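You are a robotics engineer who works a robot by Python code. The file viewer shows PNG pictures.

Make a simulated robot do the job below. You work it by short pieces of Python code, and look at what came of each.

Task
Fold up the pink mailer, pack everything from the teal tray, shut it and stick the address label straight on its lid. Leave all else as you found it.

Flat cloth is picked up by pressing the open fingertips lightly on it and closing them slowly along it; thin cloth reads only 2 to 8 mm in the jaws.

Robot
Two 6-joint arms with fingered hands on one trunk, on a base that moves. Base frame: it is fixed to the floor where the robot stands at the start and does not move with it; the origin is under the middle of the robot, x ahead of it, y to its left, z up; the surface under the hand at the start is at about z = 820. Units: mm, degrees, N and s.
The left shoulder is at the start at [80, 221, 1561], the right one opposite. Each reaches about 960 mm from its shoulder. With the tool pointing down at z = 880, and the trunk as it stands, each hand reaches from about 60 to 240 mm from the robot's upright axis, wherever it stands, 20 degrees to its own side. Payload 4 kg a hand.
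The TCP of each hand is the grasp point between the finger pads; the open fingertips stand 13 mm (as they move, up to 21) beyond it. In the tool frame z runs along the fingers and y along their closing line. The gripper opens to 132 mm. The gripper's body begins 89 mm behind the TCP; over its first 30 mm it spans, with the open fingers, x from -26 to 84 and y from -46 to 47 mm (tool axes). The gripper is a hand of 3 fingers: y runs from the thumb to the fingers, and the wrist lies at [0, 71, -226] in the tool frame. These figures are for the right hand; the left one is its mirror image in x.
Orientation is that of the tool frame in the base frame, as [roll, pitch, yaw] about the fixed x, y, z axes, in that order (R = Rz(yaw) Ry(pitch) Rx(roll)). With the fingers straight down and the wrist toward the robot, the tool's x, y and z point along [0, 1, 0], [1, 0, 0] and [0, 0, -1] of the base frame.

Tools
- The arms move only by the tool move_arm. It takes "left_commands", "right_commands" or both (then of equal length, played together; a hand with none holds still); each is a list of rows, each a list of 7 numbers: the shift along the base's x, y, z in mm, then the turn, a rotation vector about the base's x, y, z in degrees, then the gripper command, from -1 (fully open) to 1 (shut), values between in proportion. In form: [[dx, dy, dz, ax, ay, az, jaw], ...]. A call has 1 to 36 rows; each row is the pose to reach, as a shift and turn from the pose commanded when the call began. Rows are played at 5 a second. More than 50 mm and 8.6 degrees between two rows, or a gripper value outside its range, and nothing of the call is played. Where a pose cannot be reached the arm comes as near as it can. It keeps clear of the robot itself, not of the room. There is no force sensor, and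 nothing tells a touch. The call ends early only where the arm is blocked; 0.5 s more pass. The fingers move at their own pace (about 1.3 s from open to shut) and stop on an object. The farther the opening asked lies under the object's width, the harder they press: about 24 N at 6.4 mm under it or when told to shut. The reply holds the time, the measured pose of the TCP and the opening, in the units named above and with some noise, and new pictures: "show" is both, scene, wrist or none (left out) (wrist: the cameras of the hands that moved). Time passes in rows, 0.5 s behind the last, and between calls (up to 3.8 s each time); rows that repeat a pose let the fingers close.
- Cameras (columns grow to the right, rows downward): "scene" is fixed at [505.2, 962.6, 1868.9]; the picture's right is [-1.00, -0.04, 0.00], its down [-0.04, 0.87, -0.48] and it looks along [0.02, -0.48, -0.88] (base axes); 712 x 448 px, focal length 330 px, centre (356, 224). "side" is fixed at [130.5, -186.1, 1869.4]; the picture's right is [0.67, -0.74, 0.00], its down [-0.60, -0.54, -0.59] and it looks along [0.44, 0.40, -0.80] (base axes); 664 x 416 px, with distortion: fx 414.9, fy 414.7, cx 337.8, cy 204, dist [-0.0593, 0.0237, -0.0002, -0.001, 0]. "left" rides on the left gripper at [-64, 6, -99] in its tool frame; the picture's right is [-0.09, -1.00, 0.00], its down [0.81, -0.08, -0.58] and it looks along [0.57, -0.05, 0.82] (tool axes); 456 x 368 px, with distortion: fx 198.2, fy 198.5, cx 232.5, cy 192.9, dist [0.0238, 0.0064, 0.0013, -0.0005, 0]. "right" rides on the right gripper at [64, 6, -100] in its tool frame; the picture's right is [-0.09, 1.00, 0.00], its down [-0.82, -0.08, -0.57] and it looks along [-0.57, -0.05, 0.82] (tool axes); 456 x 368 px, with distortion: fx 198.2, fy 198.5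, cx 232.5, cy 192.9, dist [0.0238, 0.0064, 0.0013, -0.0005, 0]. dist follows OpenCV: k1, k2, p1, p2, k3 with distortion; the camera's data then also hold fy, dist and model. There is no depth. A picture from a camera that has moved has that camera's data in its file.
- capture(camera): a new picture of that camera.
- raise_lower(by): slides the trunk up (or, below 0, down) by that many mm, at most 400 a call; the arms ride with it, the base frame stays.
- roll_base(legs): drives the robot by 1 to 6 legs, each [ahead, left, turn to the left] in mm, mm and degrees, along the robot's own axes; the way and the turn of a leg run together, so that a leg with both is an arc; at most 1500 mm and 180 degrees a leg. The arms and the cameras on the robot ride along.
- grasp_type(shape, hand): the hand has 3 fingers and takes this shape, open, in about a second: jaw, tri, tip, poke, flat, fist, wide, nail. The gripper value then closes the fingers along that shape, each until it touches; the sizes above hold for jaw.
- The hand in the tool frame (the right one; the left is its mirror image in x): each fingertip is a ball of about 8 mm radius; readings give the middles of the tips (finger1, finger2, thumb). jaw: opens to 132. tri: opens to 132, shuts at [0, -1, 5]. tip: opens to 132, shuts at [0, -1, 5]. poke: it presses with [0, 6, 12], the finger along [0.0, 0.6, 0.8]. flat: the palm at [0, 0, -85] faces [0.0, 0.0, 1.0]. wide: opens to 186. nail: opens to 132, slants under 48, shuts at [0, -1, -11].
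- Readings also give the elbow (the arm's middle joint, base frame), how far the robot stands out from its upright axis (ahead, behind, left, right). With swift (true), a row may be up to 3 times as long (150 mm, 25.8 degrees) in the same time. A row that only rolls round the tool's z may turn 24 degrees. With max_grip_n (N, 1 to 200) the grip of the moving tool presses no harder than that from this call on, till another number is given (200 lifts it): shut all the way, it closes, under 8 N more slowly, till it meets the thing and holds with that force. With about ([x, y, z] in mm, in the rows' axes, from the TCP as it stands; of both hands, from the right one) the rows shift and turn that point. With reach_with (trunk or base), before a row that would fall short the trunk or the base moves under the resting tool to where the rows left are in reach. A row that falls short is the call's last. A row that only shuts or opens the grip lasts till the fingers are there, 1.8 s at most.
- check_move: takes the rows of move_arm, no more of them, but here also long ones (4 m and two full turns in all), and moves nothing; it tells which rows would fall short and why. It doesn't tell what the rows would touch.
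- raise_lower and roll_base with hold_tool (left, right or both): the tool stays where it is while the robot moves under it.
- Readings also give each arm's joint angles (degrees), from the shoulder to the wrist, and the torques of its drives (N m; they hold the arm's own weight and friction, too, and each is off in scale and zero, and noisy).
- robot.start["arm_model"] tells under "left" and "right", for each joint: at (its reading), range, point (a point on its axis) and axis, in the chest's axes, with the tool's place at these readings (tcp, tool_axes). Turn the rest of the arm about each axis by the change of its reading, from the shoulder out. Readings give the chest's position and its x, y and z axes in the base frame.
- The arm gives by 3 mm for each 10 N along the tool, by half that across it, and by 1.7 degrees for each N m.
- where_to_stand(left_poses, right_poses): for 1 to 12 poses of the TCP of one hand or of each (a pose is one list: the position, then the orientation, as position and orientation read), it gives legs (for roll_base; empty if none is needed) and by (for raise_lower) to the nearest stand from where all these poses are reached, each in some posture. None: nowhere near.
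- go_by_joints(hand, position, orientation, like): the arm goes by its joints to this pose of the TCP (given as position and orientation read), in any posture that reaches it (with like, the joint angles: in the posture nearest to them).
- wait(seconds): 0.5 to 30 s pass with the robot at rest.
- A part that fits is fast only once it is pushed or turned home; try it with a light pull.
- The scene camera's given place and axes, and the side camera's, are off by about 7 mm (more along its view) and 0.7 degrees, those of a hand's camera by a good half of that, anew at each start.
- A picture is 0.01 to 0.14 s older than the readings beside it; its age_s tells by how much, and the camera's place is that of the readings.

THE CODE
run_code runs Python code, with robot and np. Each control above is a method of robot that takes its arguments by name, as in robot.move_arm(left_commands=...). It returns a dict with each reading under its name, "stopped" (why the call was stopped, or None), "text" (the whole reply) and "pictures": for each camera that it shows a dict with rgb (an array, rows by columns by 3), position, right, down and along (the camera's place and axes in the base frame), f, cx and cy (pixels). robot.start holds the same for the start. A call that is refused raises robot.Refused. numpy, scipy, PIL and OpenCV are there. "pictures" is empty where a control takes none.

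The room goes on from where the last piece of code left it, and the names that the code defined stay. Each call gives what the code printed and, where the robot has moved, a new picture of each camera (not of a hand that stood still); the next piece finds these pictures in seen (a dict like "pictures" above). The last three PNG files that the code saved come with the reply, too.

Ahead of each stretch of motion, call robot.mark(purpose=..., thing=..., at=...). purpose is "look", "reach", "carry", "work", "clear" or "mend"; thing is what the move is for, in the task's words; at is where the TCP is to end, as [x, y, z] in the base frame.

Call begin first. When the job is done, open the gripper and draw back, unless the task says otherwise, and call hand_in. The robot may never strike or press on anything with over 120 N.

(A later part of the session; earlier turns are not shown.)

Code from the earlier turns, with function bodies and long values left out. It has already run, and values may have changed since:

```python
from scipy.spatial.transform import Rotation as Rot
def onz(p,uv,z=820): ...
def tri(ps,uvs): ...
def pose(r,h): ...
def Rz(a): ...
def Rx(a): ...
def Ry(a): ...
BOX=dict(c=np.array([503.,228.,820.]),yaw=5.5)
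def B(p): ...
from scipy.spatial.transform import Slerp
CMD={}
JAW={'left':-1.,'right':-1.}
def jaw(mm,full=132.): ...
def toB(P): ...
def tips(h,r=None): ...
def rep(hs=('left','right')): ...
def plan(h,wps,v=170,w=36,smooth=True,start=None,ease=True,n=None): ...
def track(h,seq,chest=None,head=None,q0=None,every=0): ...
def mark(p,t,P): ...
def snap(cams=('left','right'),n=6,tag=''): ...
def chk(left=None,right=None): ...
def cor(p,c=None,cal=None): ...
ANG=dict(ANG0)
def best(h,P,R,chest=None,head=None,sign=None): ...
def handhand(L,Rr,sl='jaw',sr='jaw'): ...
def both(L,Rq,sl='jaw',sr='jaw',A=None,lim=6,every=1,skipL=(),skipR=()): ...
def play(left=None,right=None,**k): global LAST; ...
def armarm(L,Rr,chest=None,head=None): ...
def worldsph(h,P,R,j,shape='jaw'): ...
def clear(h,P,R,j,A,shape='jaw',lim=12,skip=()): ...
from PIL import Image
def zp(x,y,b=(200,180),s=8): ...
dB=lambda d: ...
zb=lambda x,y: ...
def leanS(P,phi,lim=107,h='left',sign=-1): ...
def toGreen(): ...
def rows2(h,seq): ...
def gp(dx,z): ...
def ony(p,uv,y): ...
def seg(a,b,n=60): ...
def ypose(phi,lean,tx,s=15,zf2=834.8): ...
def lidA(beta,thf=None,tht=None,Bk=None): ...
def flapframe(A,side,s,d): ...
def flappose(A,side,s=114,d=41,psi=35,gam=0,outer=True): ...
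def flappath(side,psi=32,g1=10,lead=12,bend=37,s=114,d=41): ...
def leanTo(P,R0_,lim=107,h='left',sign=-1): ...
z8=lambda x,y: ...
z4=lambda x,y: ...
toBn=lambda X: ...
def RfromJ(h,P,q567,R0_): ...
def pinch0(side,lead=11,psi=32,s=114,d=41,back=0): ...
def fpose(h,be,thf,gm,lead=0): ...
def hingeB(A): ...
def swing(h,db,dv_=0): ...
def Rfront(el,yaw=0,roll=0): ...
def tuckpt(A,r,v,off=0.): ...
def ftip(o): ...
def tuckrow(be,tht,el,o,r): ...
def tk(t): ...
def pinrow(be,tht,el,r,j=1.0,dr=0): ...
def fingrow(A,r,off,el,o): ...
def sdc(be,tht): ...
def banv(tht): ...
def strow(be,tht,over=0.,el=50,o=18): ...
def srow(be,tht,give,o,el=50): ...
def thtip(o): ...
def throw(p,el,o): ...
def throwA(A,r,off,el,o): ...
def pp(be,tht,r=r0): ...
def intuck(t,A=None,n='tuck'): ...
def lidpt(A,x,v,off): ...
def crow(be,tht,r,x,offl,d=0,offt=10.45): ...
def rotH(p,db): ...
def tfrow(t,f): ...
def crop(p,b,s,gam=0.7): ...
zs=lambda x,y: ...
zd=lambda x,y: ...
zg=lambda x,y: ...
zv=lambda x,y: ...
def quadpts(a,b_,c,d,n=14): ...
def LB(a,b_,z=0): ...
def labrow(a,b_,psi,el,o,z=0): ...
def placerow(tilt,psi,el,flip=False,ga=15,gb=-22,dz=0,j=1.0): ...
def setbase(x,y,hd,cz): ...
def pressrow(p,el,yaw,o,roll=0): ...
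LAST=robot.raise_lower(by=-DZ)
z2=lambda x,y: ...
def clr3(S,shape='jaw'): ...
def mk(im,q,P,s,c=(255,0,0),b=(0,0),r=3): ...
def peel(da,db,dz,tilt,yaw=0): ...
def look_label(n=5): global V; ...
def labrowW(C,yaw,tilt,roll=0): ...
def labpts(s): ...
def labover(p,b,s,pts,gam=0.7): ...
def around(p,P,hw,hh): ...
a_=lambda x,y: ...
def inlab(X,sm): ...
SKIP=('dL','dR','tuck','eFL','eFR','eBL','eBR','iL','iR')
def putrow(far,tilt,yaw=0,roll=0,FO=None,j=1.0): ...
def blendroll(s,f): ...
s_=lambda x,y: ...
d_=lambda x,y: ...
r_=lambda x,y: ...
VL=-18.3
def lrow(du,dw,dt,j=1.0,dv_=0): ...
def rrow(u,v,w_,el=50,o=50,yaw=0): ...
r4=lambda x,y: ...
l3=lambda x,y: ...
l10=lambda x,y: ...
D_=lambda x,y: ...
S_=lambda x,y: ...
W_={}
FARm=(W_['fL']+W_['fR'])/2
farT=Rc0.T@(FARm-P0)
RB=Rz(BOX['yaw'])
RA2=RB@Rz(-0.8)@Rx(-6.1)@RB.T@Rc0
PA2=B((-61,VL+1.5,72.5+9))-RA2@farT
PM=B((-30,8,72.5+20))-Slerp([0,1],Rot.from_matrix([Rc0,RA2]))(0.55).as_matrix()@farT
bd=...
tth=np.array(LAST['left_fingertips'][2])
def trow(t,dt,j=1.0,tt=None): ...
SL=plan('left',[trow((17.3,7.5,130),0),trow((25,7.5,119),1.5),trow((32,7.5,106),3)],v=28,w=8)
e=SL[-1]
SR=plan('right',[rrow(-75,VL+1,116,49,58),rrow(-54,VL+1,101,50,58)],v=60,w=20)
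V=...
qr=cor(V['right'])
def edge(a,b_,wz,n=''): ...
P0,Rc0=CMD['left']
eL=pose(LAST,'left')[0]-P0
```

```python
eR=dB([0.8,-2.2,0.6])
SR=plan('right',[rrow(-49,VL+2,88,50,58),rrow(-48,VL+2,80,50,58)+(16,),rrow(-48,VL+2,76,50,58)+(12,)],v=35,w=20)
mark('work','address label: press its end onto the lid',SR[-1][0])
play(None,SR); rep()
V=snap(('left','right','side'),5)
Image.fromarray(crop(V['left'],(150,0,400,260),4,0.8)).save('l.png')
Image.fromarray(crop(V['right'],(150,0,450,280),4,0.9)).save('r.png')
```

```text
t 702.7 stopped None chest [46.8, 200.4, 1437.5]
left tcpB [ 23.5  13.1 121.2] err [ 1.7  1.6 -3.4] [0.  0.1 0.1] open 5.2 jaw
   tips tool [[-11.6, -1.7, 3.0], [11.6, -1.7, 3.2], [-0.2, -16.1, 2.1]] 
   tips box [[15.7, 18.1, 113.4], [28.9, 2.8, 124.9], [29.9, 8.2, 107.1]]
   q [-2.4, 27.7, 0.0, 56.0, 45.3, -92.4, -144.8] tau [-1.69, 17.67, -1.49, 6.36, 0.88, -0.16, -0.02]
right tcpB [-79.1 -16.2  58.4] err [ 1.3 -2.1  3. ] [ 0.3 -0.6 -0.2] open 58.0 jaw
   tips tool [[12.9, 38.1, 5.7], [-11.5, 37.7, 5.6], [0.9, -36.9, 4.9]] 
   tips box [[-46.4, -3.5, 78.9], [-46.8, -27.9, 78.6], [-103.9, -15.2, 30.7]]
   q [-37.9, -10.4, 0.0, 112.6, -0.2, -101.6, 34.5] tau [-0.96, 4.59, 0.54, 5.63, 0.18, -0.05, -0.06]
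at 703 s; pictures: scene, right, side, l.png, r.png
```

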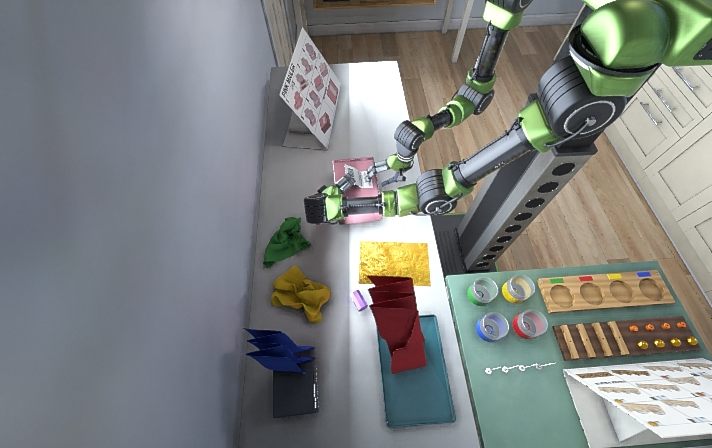

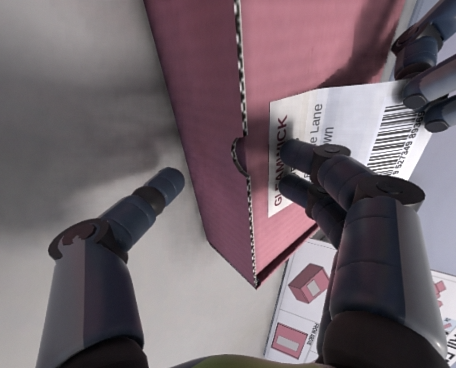

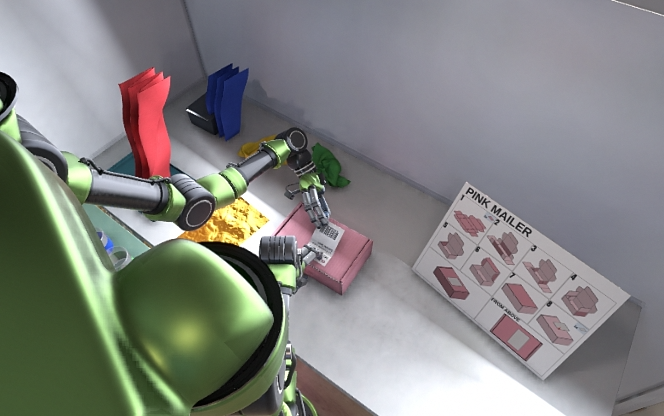

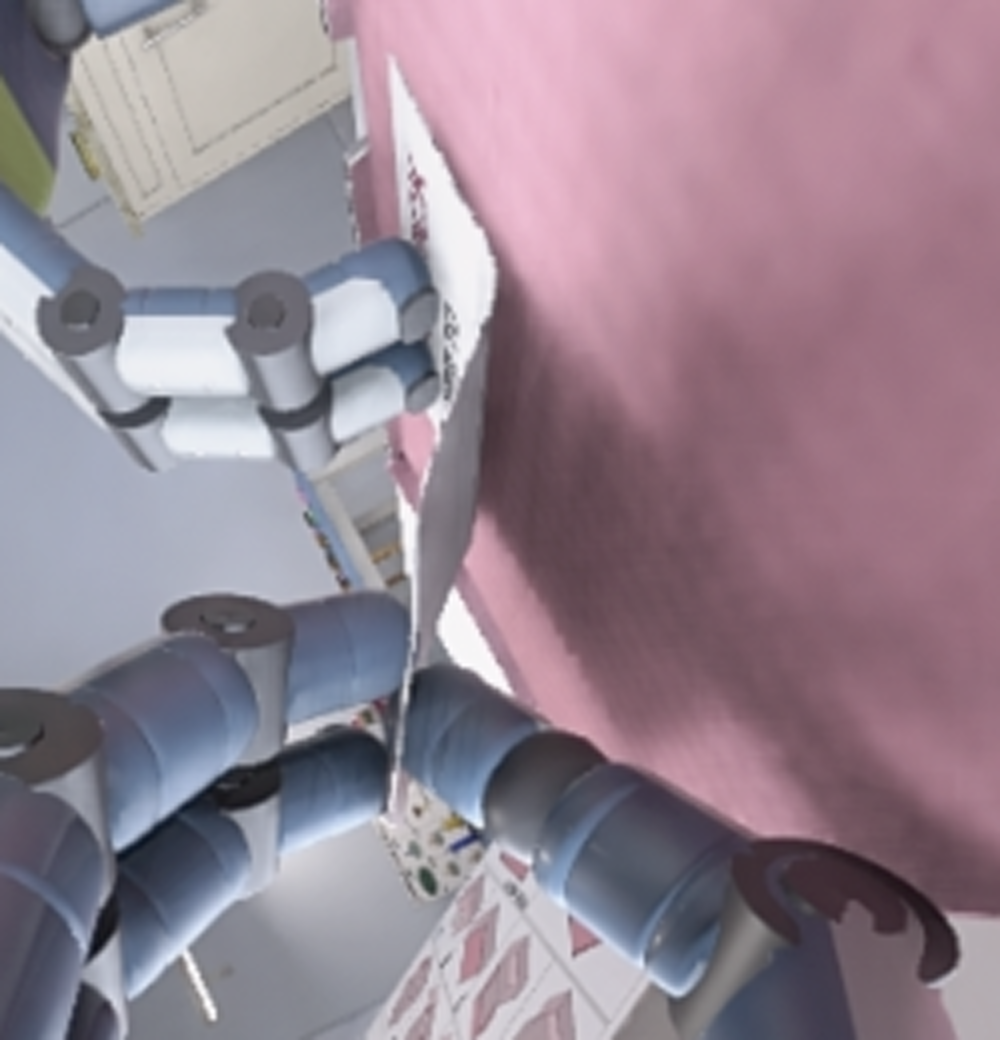

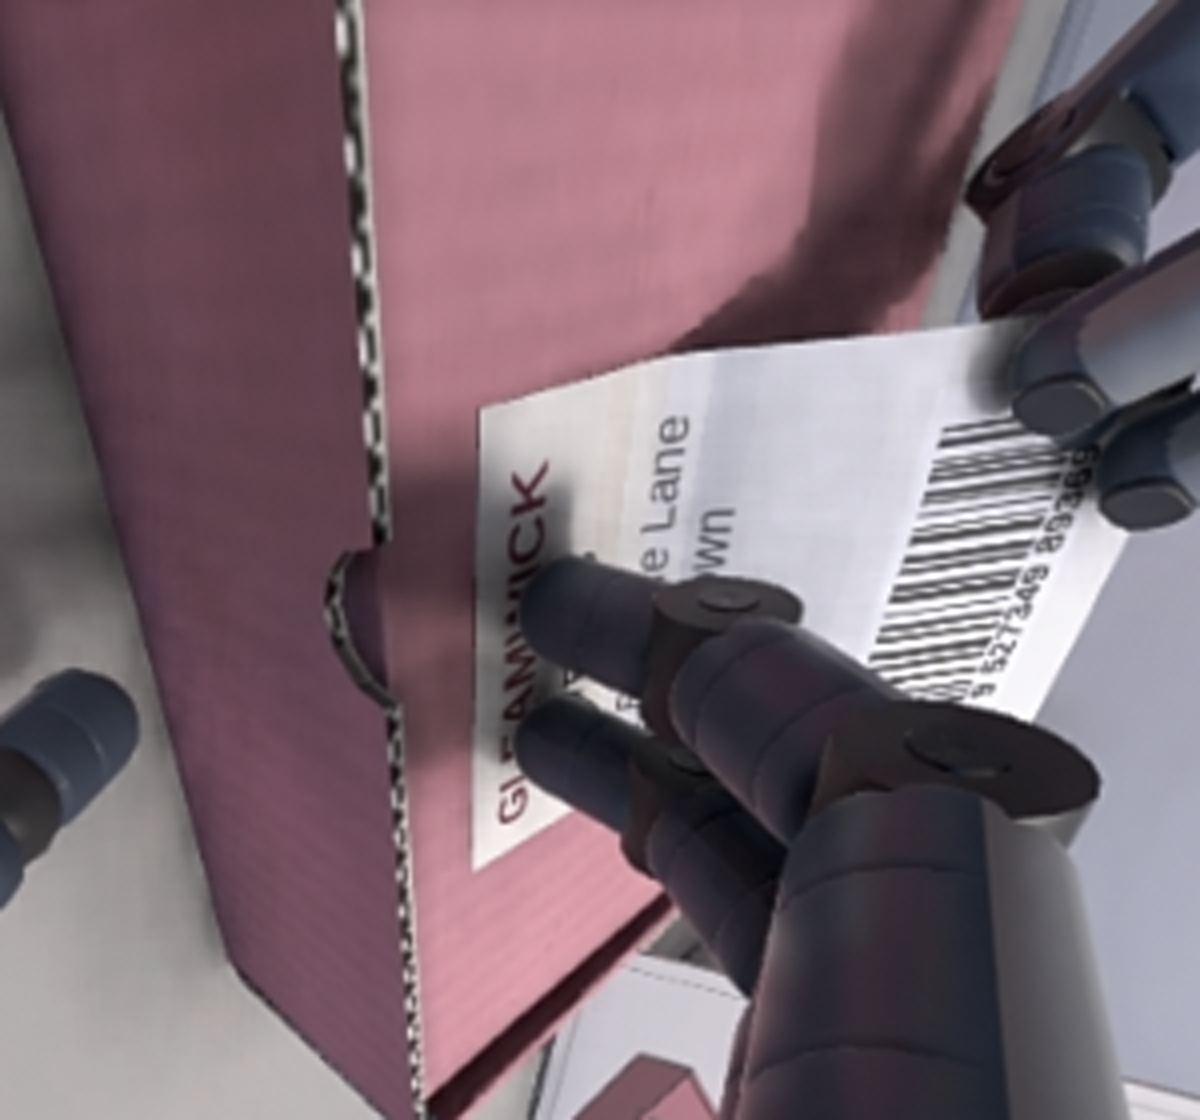

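```python
qr=cor(V['right'])
edge((480,408),(472,870),71.5,'label'); edge((348,20),(418,1100),74.5,'front wall')
print('left edge pts',[np.round(toB(x),1) for x in onz(qr,[r4(480,408),r4(600,375),r4(672,354)],822+71.7)])
ql=cor(V['left']); l4=lambda x,y: zp(x,y,(150,0),4)
for a,b_ in (((672,354),(494,262)),((480,408),(390,55))): print(np.round(toB(tri([qr,ql],[r4(*a),l4(*b_)])[0]),1))
P0,Rc0=CMD['left']; eL=pose(LAST,'left')[0]-P0
for dt,o,t in ((15,16,(33,8,99)),(25,16,(35,8,91)),(32,16,(36,8,87)),(40,16,(45,8,87)),(48,16,(58,8,88))):
    s=trow(t,dt,jaw(o),thtip(o)); sa=(s[0]+eL,s[1],s[2]); sr=rrow(3,-35,78,60,98)
    nm,pb,rr=worldsph('left',*sa)
    print(dt,o,'f1',np.round(pb[nm.index('f1tip')]),'f2',np.round(pb[nm.index('f2tip')]),clear('left',*sa,ANG,lim=14,skip=SKIP)[:70],handhand(sa,sr,'jaw','jaw'),armarm(sa,sr))
for u,el,o in ((-46,50,58),(-30,54,76),(-15,57,88),(3,60,98),(3,62,96),(6,62,100)):
    sr=rrow(u,-35,80,el,o); print(u,el,o,clear('right',*sr,ANG,lim=14,skip=SKIP),np.round(best('right',*sr[:2])[1]))
```

```text
label [[-58.8, 24.4, 71.5], [-60.0, -50.8, 71.5]] len 75.3 yaw -0.97
front wall [[-79.2, 57.7, 74.5], [-79.3, -95.9, 74.5]] len 153.6 yaw -0.04
left edge pts [array([-59. ,  24.5,  71.7]), array([-34.1,  23.6,  71.7]), array([-16. ,  23. ,  71.7])]
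[-20.5  24.2  73.4]
[-57.3  24.   70.2]
15 16 f1 [  5.  22. 114.] f2 [ 15.   7. 129.]  (27, 'f2tip', 'f11') 231
25 16 f1 [  4.  22. 101.] f2 [ 12.   7. 117.] thtip/lid:7 th2/lid:8 th1/lid:12 (21, 'f2tip', 'f11') 224
32 16 f1 [ 5. 22. 93.] f2 [ 10.   7. 110.] thtip/lid:3 th2/lid:5 f1tip/lid:9 th1/lid:11 f12/lid:12 cam/sL:14 (17, 'f2tip', 'f12') 219
40 16 f1 [13. 22. 88.] f2 [ 16.   7. 106.] thtip/lid:3 f1tip/lid:5 th2/lid:5 f12/lid:8 th1/lid:14 (19, 'f2tip', 'f12') 218
48 16 f1 [26. 22. 85.] f2 [ 26.   7. 103.] f1tip/lid:1 thtip/lid:4 f12/lid:4 th2/lid:7 th2/Bk:14 (26, 'f2tip', 'f12') 221
-46 50 58 f1tip/lid:-4 f2tip/lid:-4 f12/lid:0 f22/lid:0 [ -35.  -10.    0.  113.    0. -103.   31.]
-30 54 76 f1tip/lid:-4 f2tip/lid:-4 f12/lid:0 f22/lid:0 [ -33.   -7.    0.  110.    2. -107.   30.]
-15 57 88 f1tip/lid:-4 f2tip/lid:-4 f12/lid:0 f22/lid:0 [ -31.   -5.    0.  108.    3. -110.   28.]
3 60 98 f1tip/lid:-4 f2tip/lid:-4 f12/lid:0 f22/lid:0 thtip/F:12 [ -29.   -1.    0.  105.    5. -113.   27.]
3 62 96 f1tip/lid:-4 f2tip/lid:-4 f12/lid:0 f22/lid:0 thtip/F:12 [ -29.   -0.    0.  104.    6. -115.   27.]
6 62 100 f1tip/lid:-4 f2tip/lid:-4 f12/lid:0 f22/lid:0 thtip/F:13 [ -29.    0.    0.  104.    6. -115.   27.]
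at 703 s; pictures: none, as the robot has not moved
```

```python
tt0=np.array(LAST['left_fingertips'][2])
SL=plan('left',[trow((31.5,8,104),6,jaw(14),(tt0+thtip(14))/2+[0,-2.5,0]),trow((33.5,8,98),16,jaw(16),thtip(16)+[0,-1,0]),trow((35,8,91.5),25,jaw(16),thtip(16)+[0,-1,0]),trow((35,8,88),31,jaw(16),thtip(16)+[0,-1,0])],v=30,w=18)
hold=CMD['right']+(JAW['right'],)
SR=plan('right',[rrow(-42,VL-1,79.5,51,63),rrow(-24,-28,80.5,55,79),rrow(-2,-35,81,58.5,92),rrow(-1,-35,73,58.5,92)+(14,)],v=45,w=20)
both([SL[-1]],SR,lim=6,skipL=SKIP,skipR=SKIP+('lid',)); track('left',SL); track('right',SR); print(len(SL),len(SR))
if chk(SL,[hold]*len(SL)+SR):
    mark('work','address label: smooth its middle onto the lid',SR[-1][0])
    play(SL,[hold]*(len(SL)-1)+SR); rep()
    V=snap(('left','right','side'),5)
    Image.fromarray(crop(V['left'],(150,0,456,280),4,0.8)).save('l.png')
    Image.fromarray(crop(V['right'],(150,0,450,280),4,0.9)).save('r.png')
    Image.fromarray(crop(V['side'],bd,7,1.0)).save('b.png')
```

```text
hand-hand min (18, 'f2tip', 'f12') row 4 of 8
left 10 rows, margin 13.3 max step 3.6 end [  -3.   15.   79.   43.  -77. -159.]
right 8 rows, margin 3.4 max step 2.7 end [ -30.   -2.  105.    4. -110.   27.]
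10 8
check: ok
t 706.7 stopped None chest [46.8, 201.8, 1436.7]
left tcpB [19.2 13.7 98.2] err [-0.6  0.5 -3.7] [ 0.2 -0.  -0.1] open 15.4 jaw
   tips tool [[-12.2, 16.0, 6.1], [12.1, 16.8, 4.9], [-0.5, -16.6, 3.8]] 
   tips box [[-0.2, 20.8, 93.9], [5.3, 5.8, 112.3], [31.5, 7.7, 88.1]]
   q [-3.2, 14.3, 0.0, 79.8, 43.0, -77.2, -158.6] tau [-1.47, 13.91, -1.46, 7.04, 0.72, 0.12, -0.03]
right tcpB [-50.5 -35.3  52.6] err [-0.  -2.5  4.2] [ 0.1 -0.8 -0.3] open 92.7 jaw
   tips tool [[12.4, 55.8, 5.4], [-11.4, 56.2, 5.0], [-1.1, -54.3, 4.1]] 
   tips box [[-0.4, -23.2, 77.9], [-0.4, -47.0, 78.4], [-94.2, -36.2, 20.1]]
   q [-29.8, -3.4, 0.0, 106.7, 3.7, -110.2, 27.4] tau [-0.81, 6.34, 0.68, 4.44, 0.09, -0.05, -0.05]
at 707 s; pictures: scene, right, left, side, l.png, r.png, b.png
```

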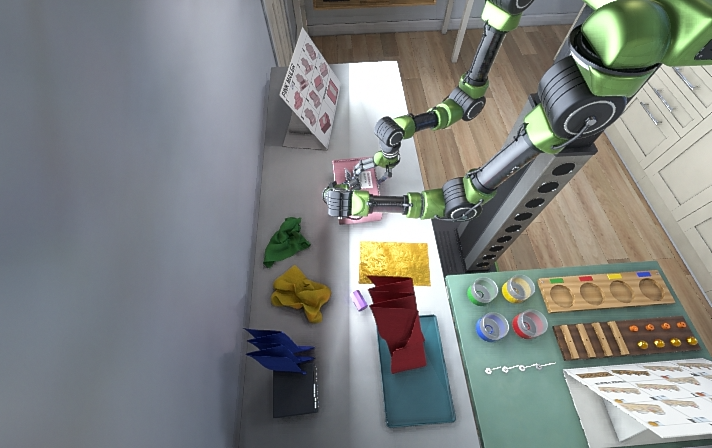

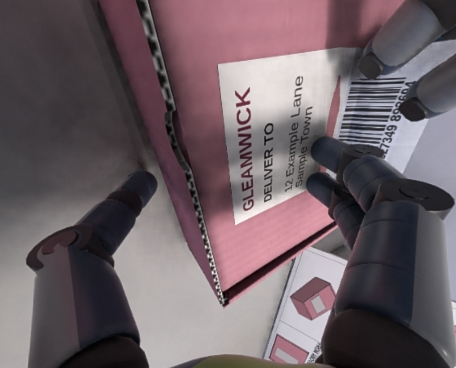

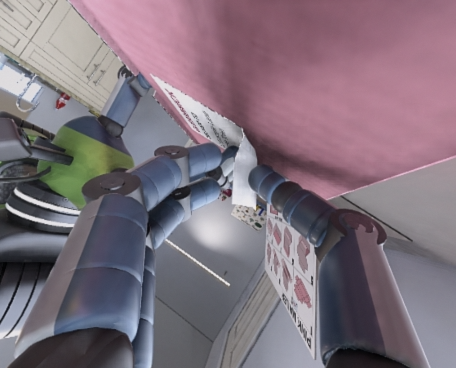

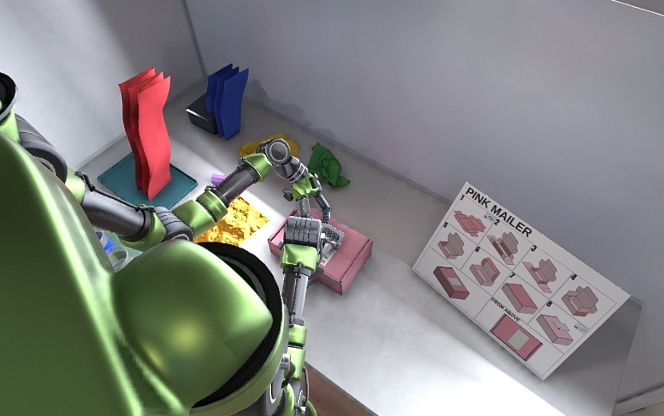

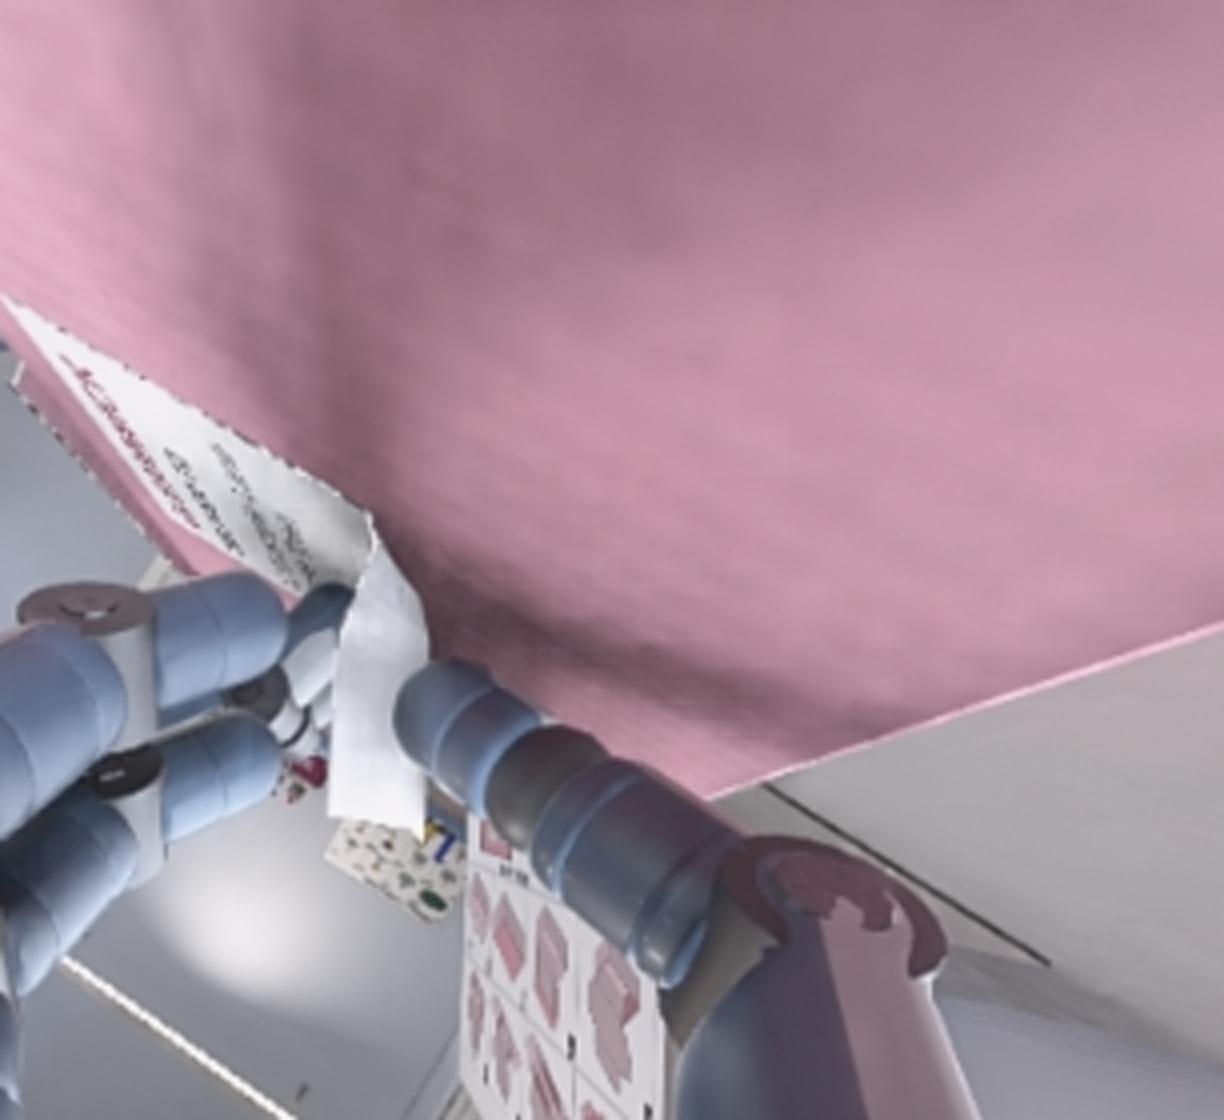

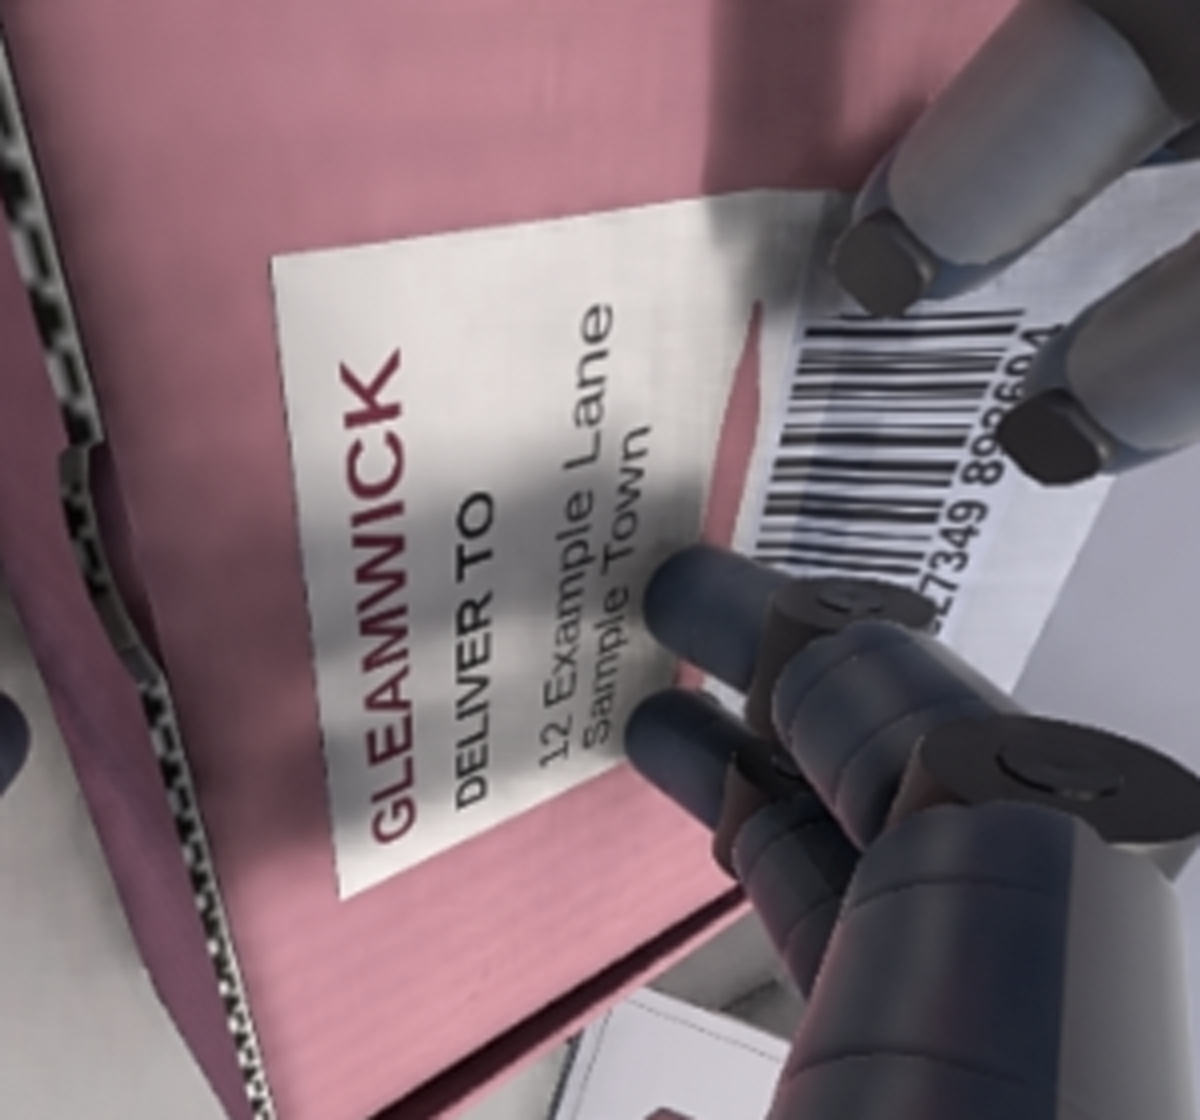

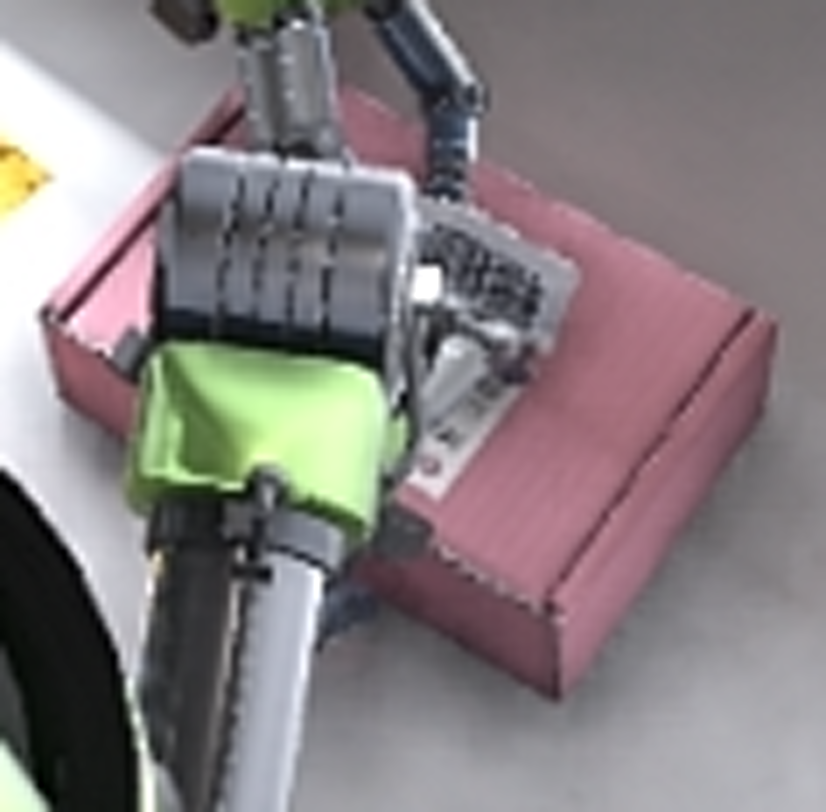

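```python
hold=rrow(-1,-35,68.5,58.5,92)
SL=[CMD['left']+(JAW['left'],)]+plan('left',[trow((48,8,88.5),37,jaw(16),thtip(16)+[0,-1,0])],v=18,w=12)
print(len(SL)); track('left',SL)
if chk(SL,[hold]):
    mark('clear','address label: roll the thumb off its sticky side',SL[-1][0])
    play(SL,[hold]); rep()
    V=snap(('left','right','side'),5)
    Image.fromarray(crop(V['left'],(150,0,456,280),4,0.8)).save('l.png')
    Image.fromarray(crop(V['right'],(150,0,450,280),4,0.9)).save('r.png')
    Image.fromarray(crop(V['side'],bd,7,1.0)).save('b.png')
```

```text
6
left 6 rows, margin 9.8 max step 1.0 end [  -3.   14.   81.   43.  -73. -162.]
check: ok
t 708.5 stopped None chest [46.4, 201.6, 1436.7]
left tcpB [32.9 12.4 96.8] err [ 1.2 -0.7 -4.1] [ 0.1 -0.   0.1] open 15.3 jaw
   tips tool [[-12.2, 16.0, 6.1], [12.1, 16.8, 4.9], [-0.5, -16.6, 3.8]] 
   tips box [[14.2, 19.5, 90.5], [17.7, 4.6, 109.4], [46.2, 6.4, 88.0]]
   q [-3.3, 13.6, 0.0, 81.1, 43.3, -73.1, -162.3] tau [-1.62, 12.98, -1.23, 7.14, 0.73, 0.21, 0.02]
right tcpB [-47.7 -34.7  50.8] err [ 2.7 -1.9  6.9] [ 0.5 -1.8 -0.3] open 93.2 jaw
   tips tool [[11.8, 54.9, 5.8], [-12.1, 54.9, 5.8], [-1.1, -54.3, 4.1]] 
   tips box [[1.3, -23.3, 76.2], [1.2, -47.2, 76.1], [-90.8, -35.5, 17.5]]
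   q [-29.9, -3.6, 0.0, 106.7, 3.3, -108.8, 27.6] tau [-1.07, 2.03, 0.42, 0.21, 1.16, -1.43, -0.23]
at 708 s; pictures: scene, left, side, l.png, r.png, b.png
```

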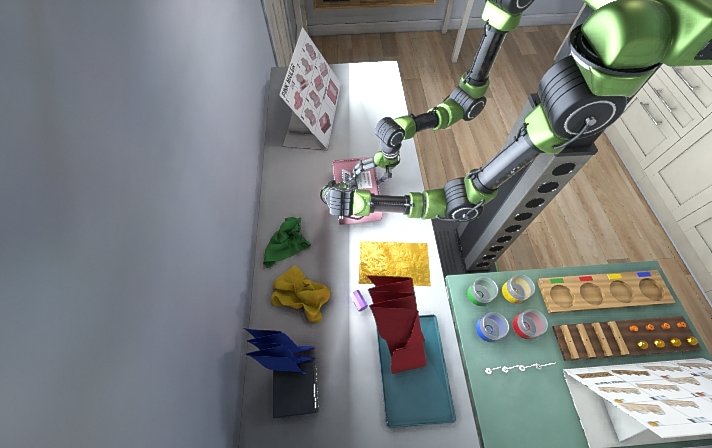

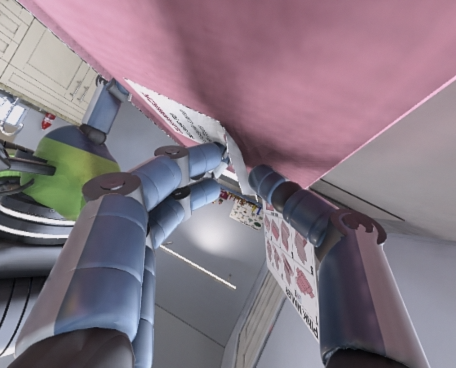

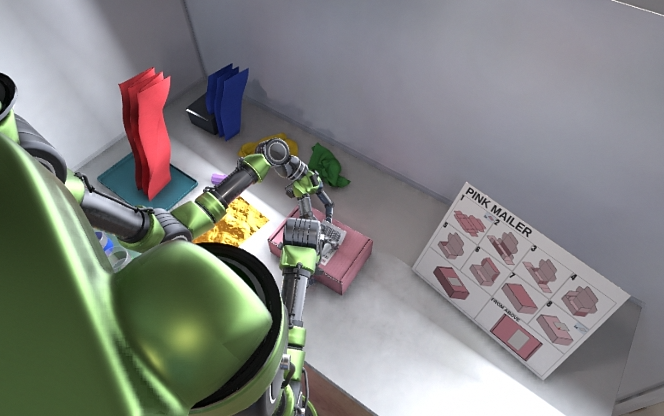

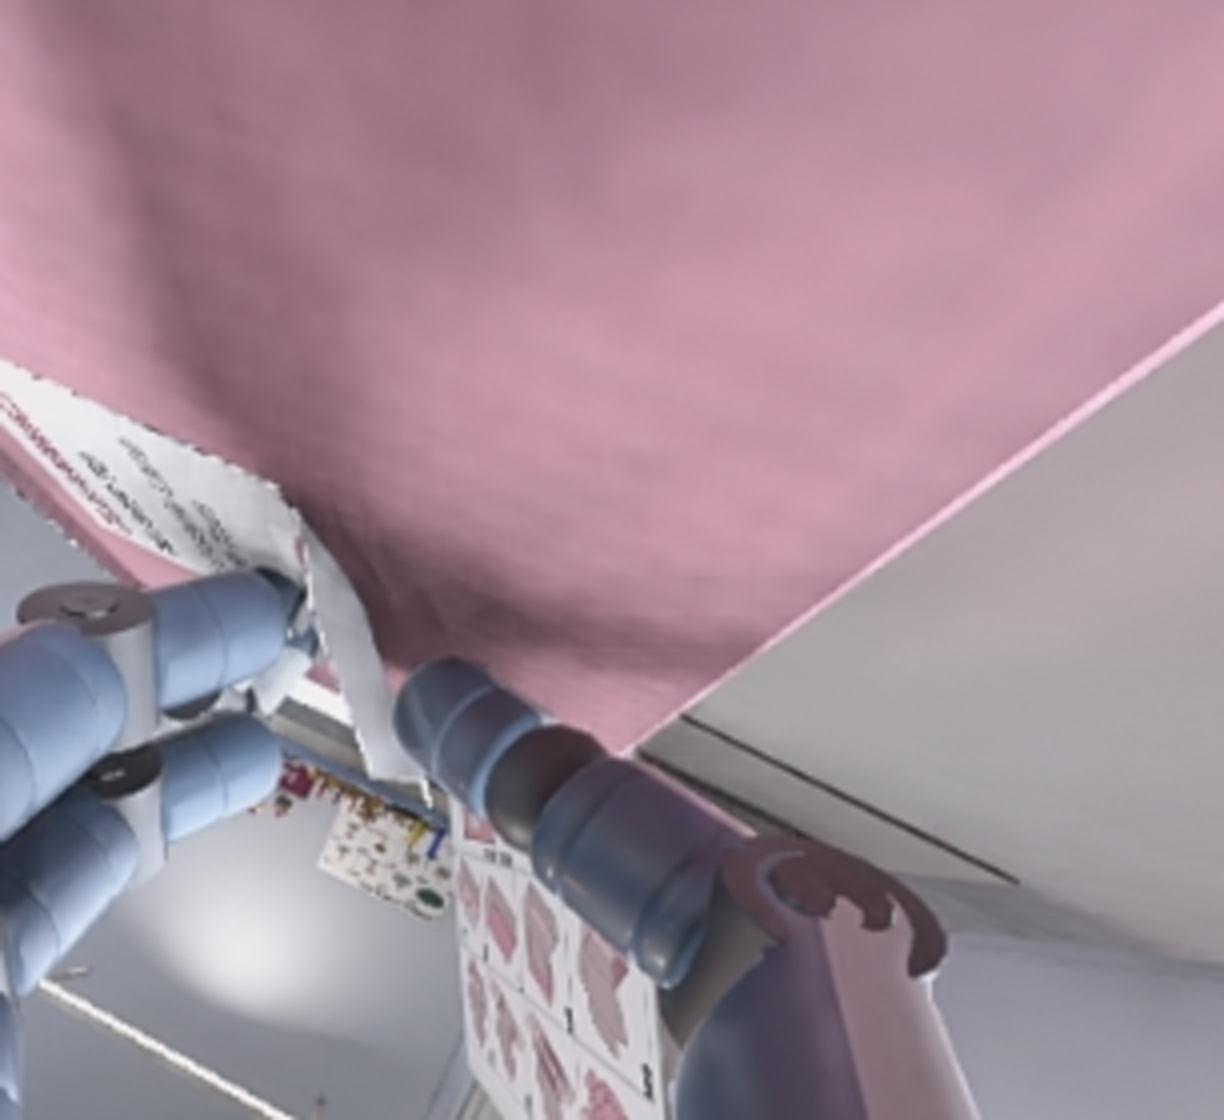

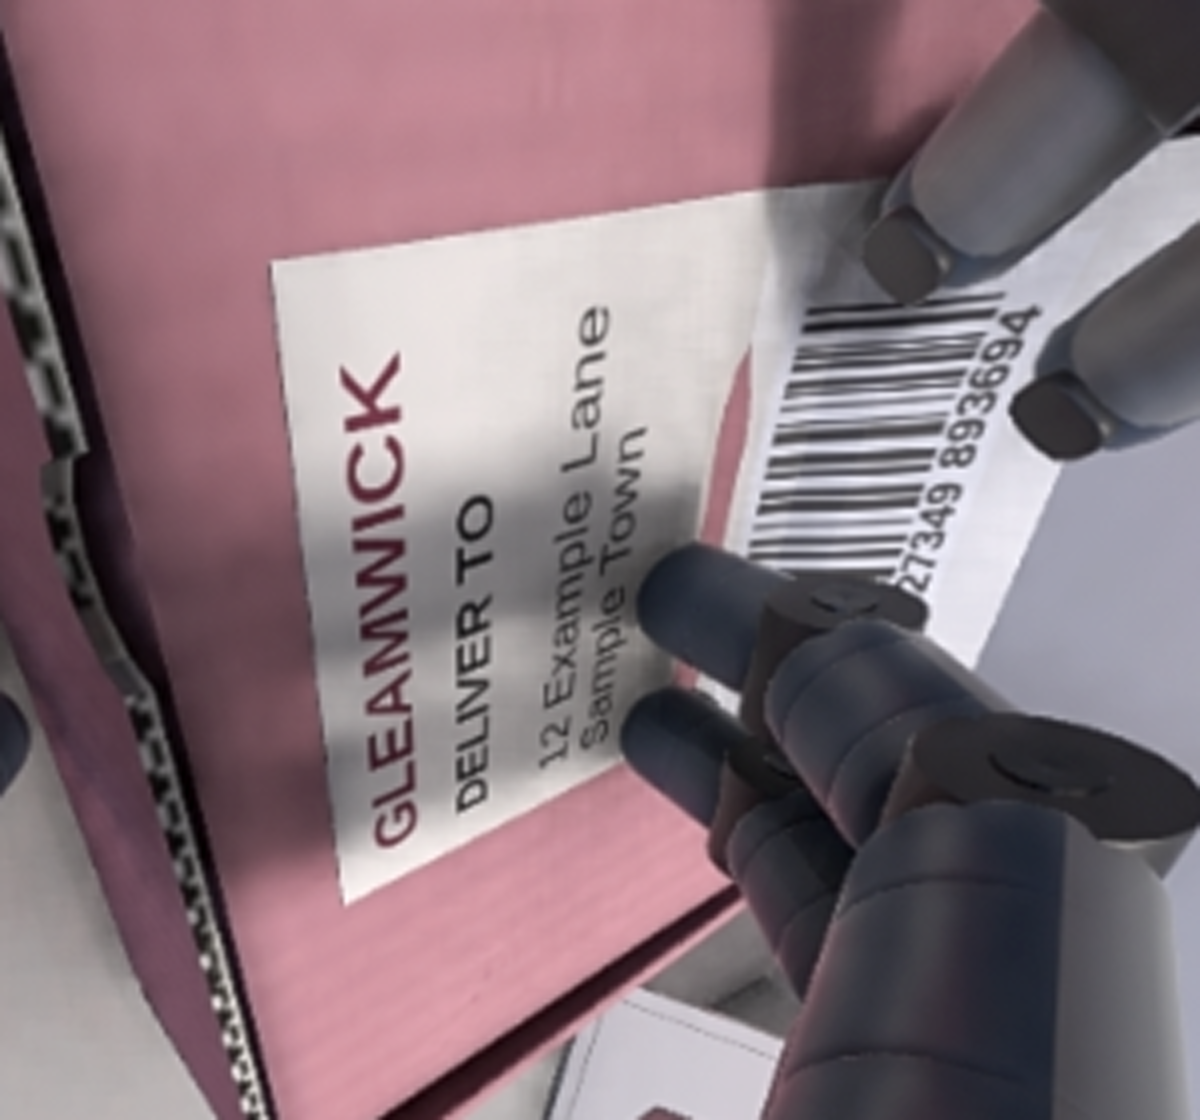

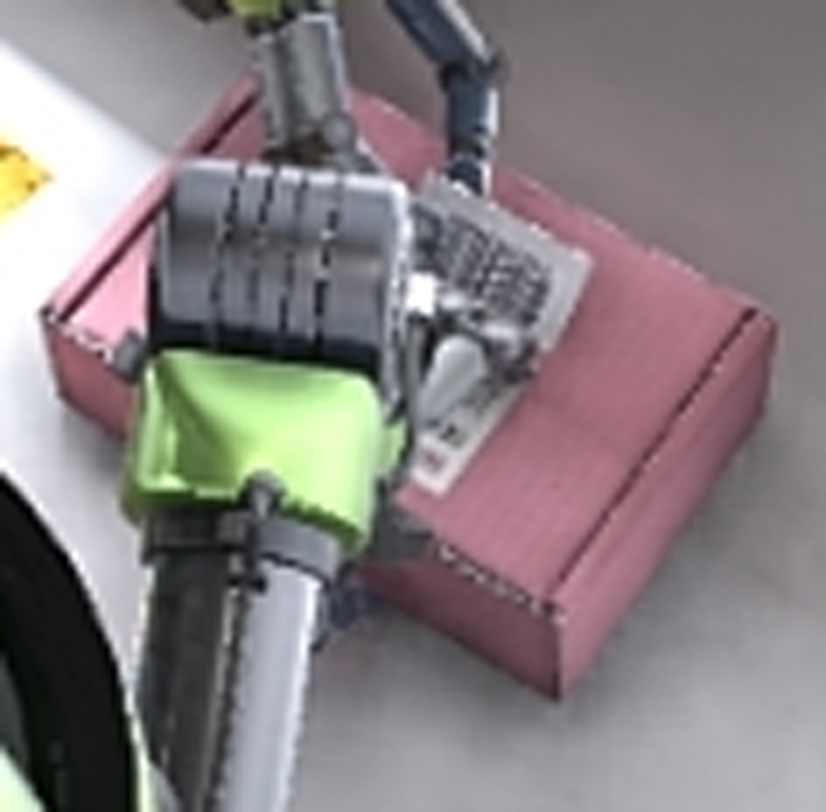

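```python
SL=plan('left',[trow((64,9,90),38,jaw(18),thtip(18))+(35,),trow((82,18,112),33,jaw(28),thtip(28))+(70,),trow((100,50,160),20,jaw(50),thtip(50))],v=110,w=25)
print(len(SL)); track('left',SL)
SR=[hold]*5+[rrow(-1,-35,74,58.5,92),rrow(-1,-35,79,58.5,92)]
both(SL,SR,lim=6,skipL=SKIP,skipR=SKIP+('lid',))
if chk(SL,SR):
    mark('clear','address label: draw the left hand away',SL[-1][0])
    play(SL,SR); rep()
    V=snap(('left','right','side'),5)
    Image.fromarray(crop(V['left'],(0,0,456,368),2,0.8)).save('l.png')
    Image.fromarray(crop(V['right'],(150,0,450,280),4,0.9)).save('r.png')
    Image.fromarray(crop(V['side'],bd,7,1.0)).save('b.png')
```

```text
9
left 9 rows, margin 8.5 max step 4.6 end [   3.   28.   71.   44.  -93. -151.]
hand-hand min (30, 'f2tip', 'f11') row 0 of 9
  right 0 thtip/table:4
check: ok
t 710.9 stopped None chest [48.7, 202.0, 1437.2]
left tcpB [ 77.2  58.5 182. ] err [ 2.1 -0.1 -4.3] [ 0.  -0.2  0.2] open 48.8 jaw
   tips tool [[-12.0, 33.1, 5.7], [11.5, 33.2, 4.5], [-0.2, -33.9, 4.5]] 
   tips box [[44.8, 69.3, 192.3], [53.9, 54.8, 208.5], [100.1, 48.1, 158.9]]
   q [2.5, 27.4, 0.0, 72.5, 43.9, -92.6, -150.9] tau [-1.81, 17.98, -1.33, 6.84, 0.73, 0.01, -0.05]
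right tcpB [-48.5 -33.8  56.9] err [ 1.9 -1.   2.5] [ 0.2 -0.6 -0.2] open 89.9 jaw
   tips tool [[10.9, 51.3, 6.2], [-12.1, 51.7, 5.7], [-1.1, -54.3, 4.1]] 
   tips box [[-1.7, -23.1, 78.9], [-1.7, -46.1, 79.5], [-92.3, -34.7, 24.6]]
   q [-29.7, -3.1, 0.0, 107.4, 3.8, -111.1, 27.4] tau [-0.85, 5.26, 0.14, 3.69, 0.54, -1.11, -0.05]
at 711 s; pictures: scene, right, left, side, l.png, r.png, b.png
```

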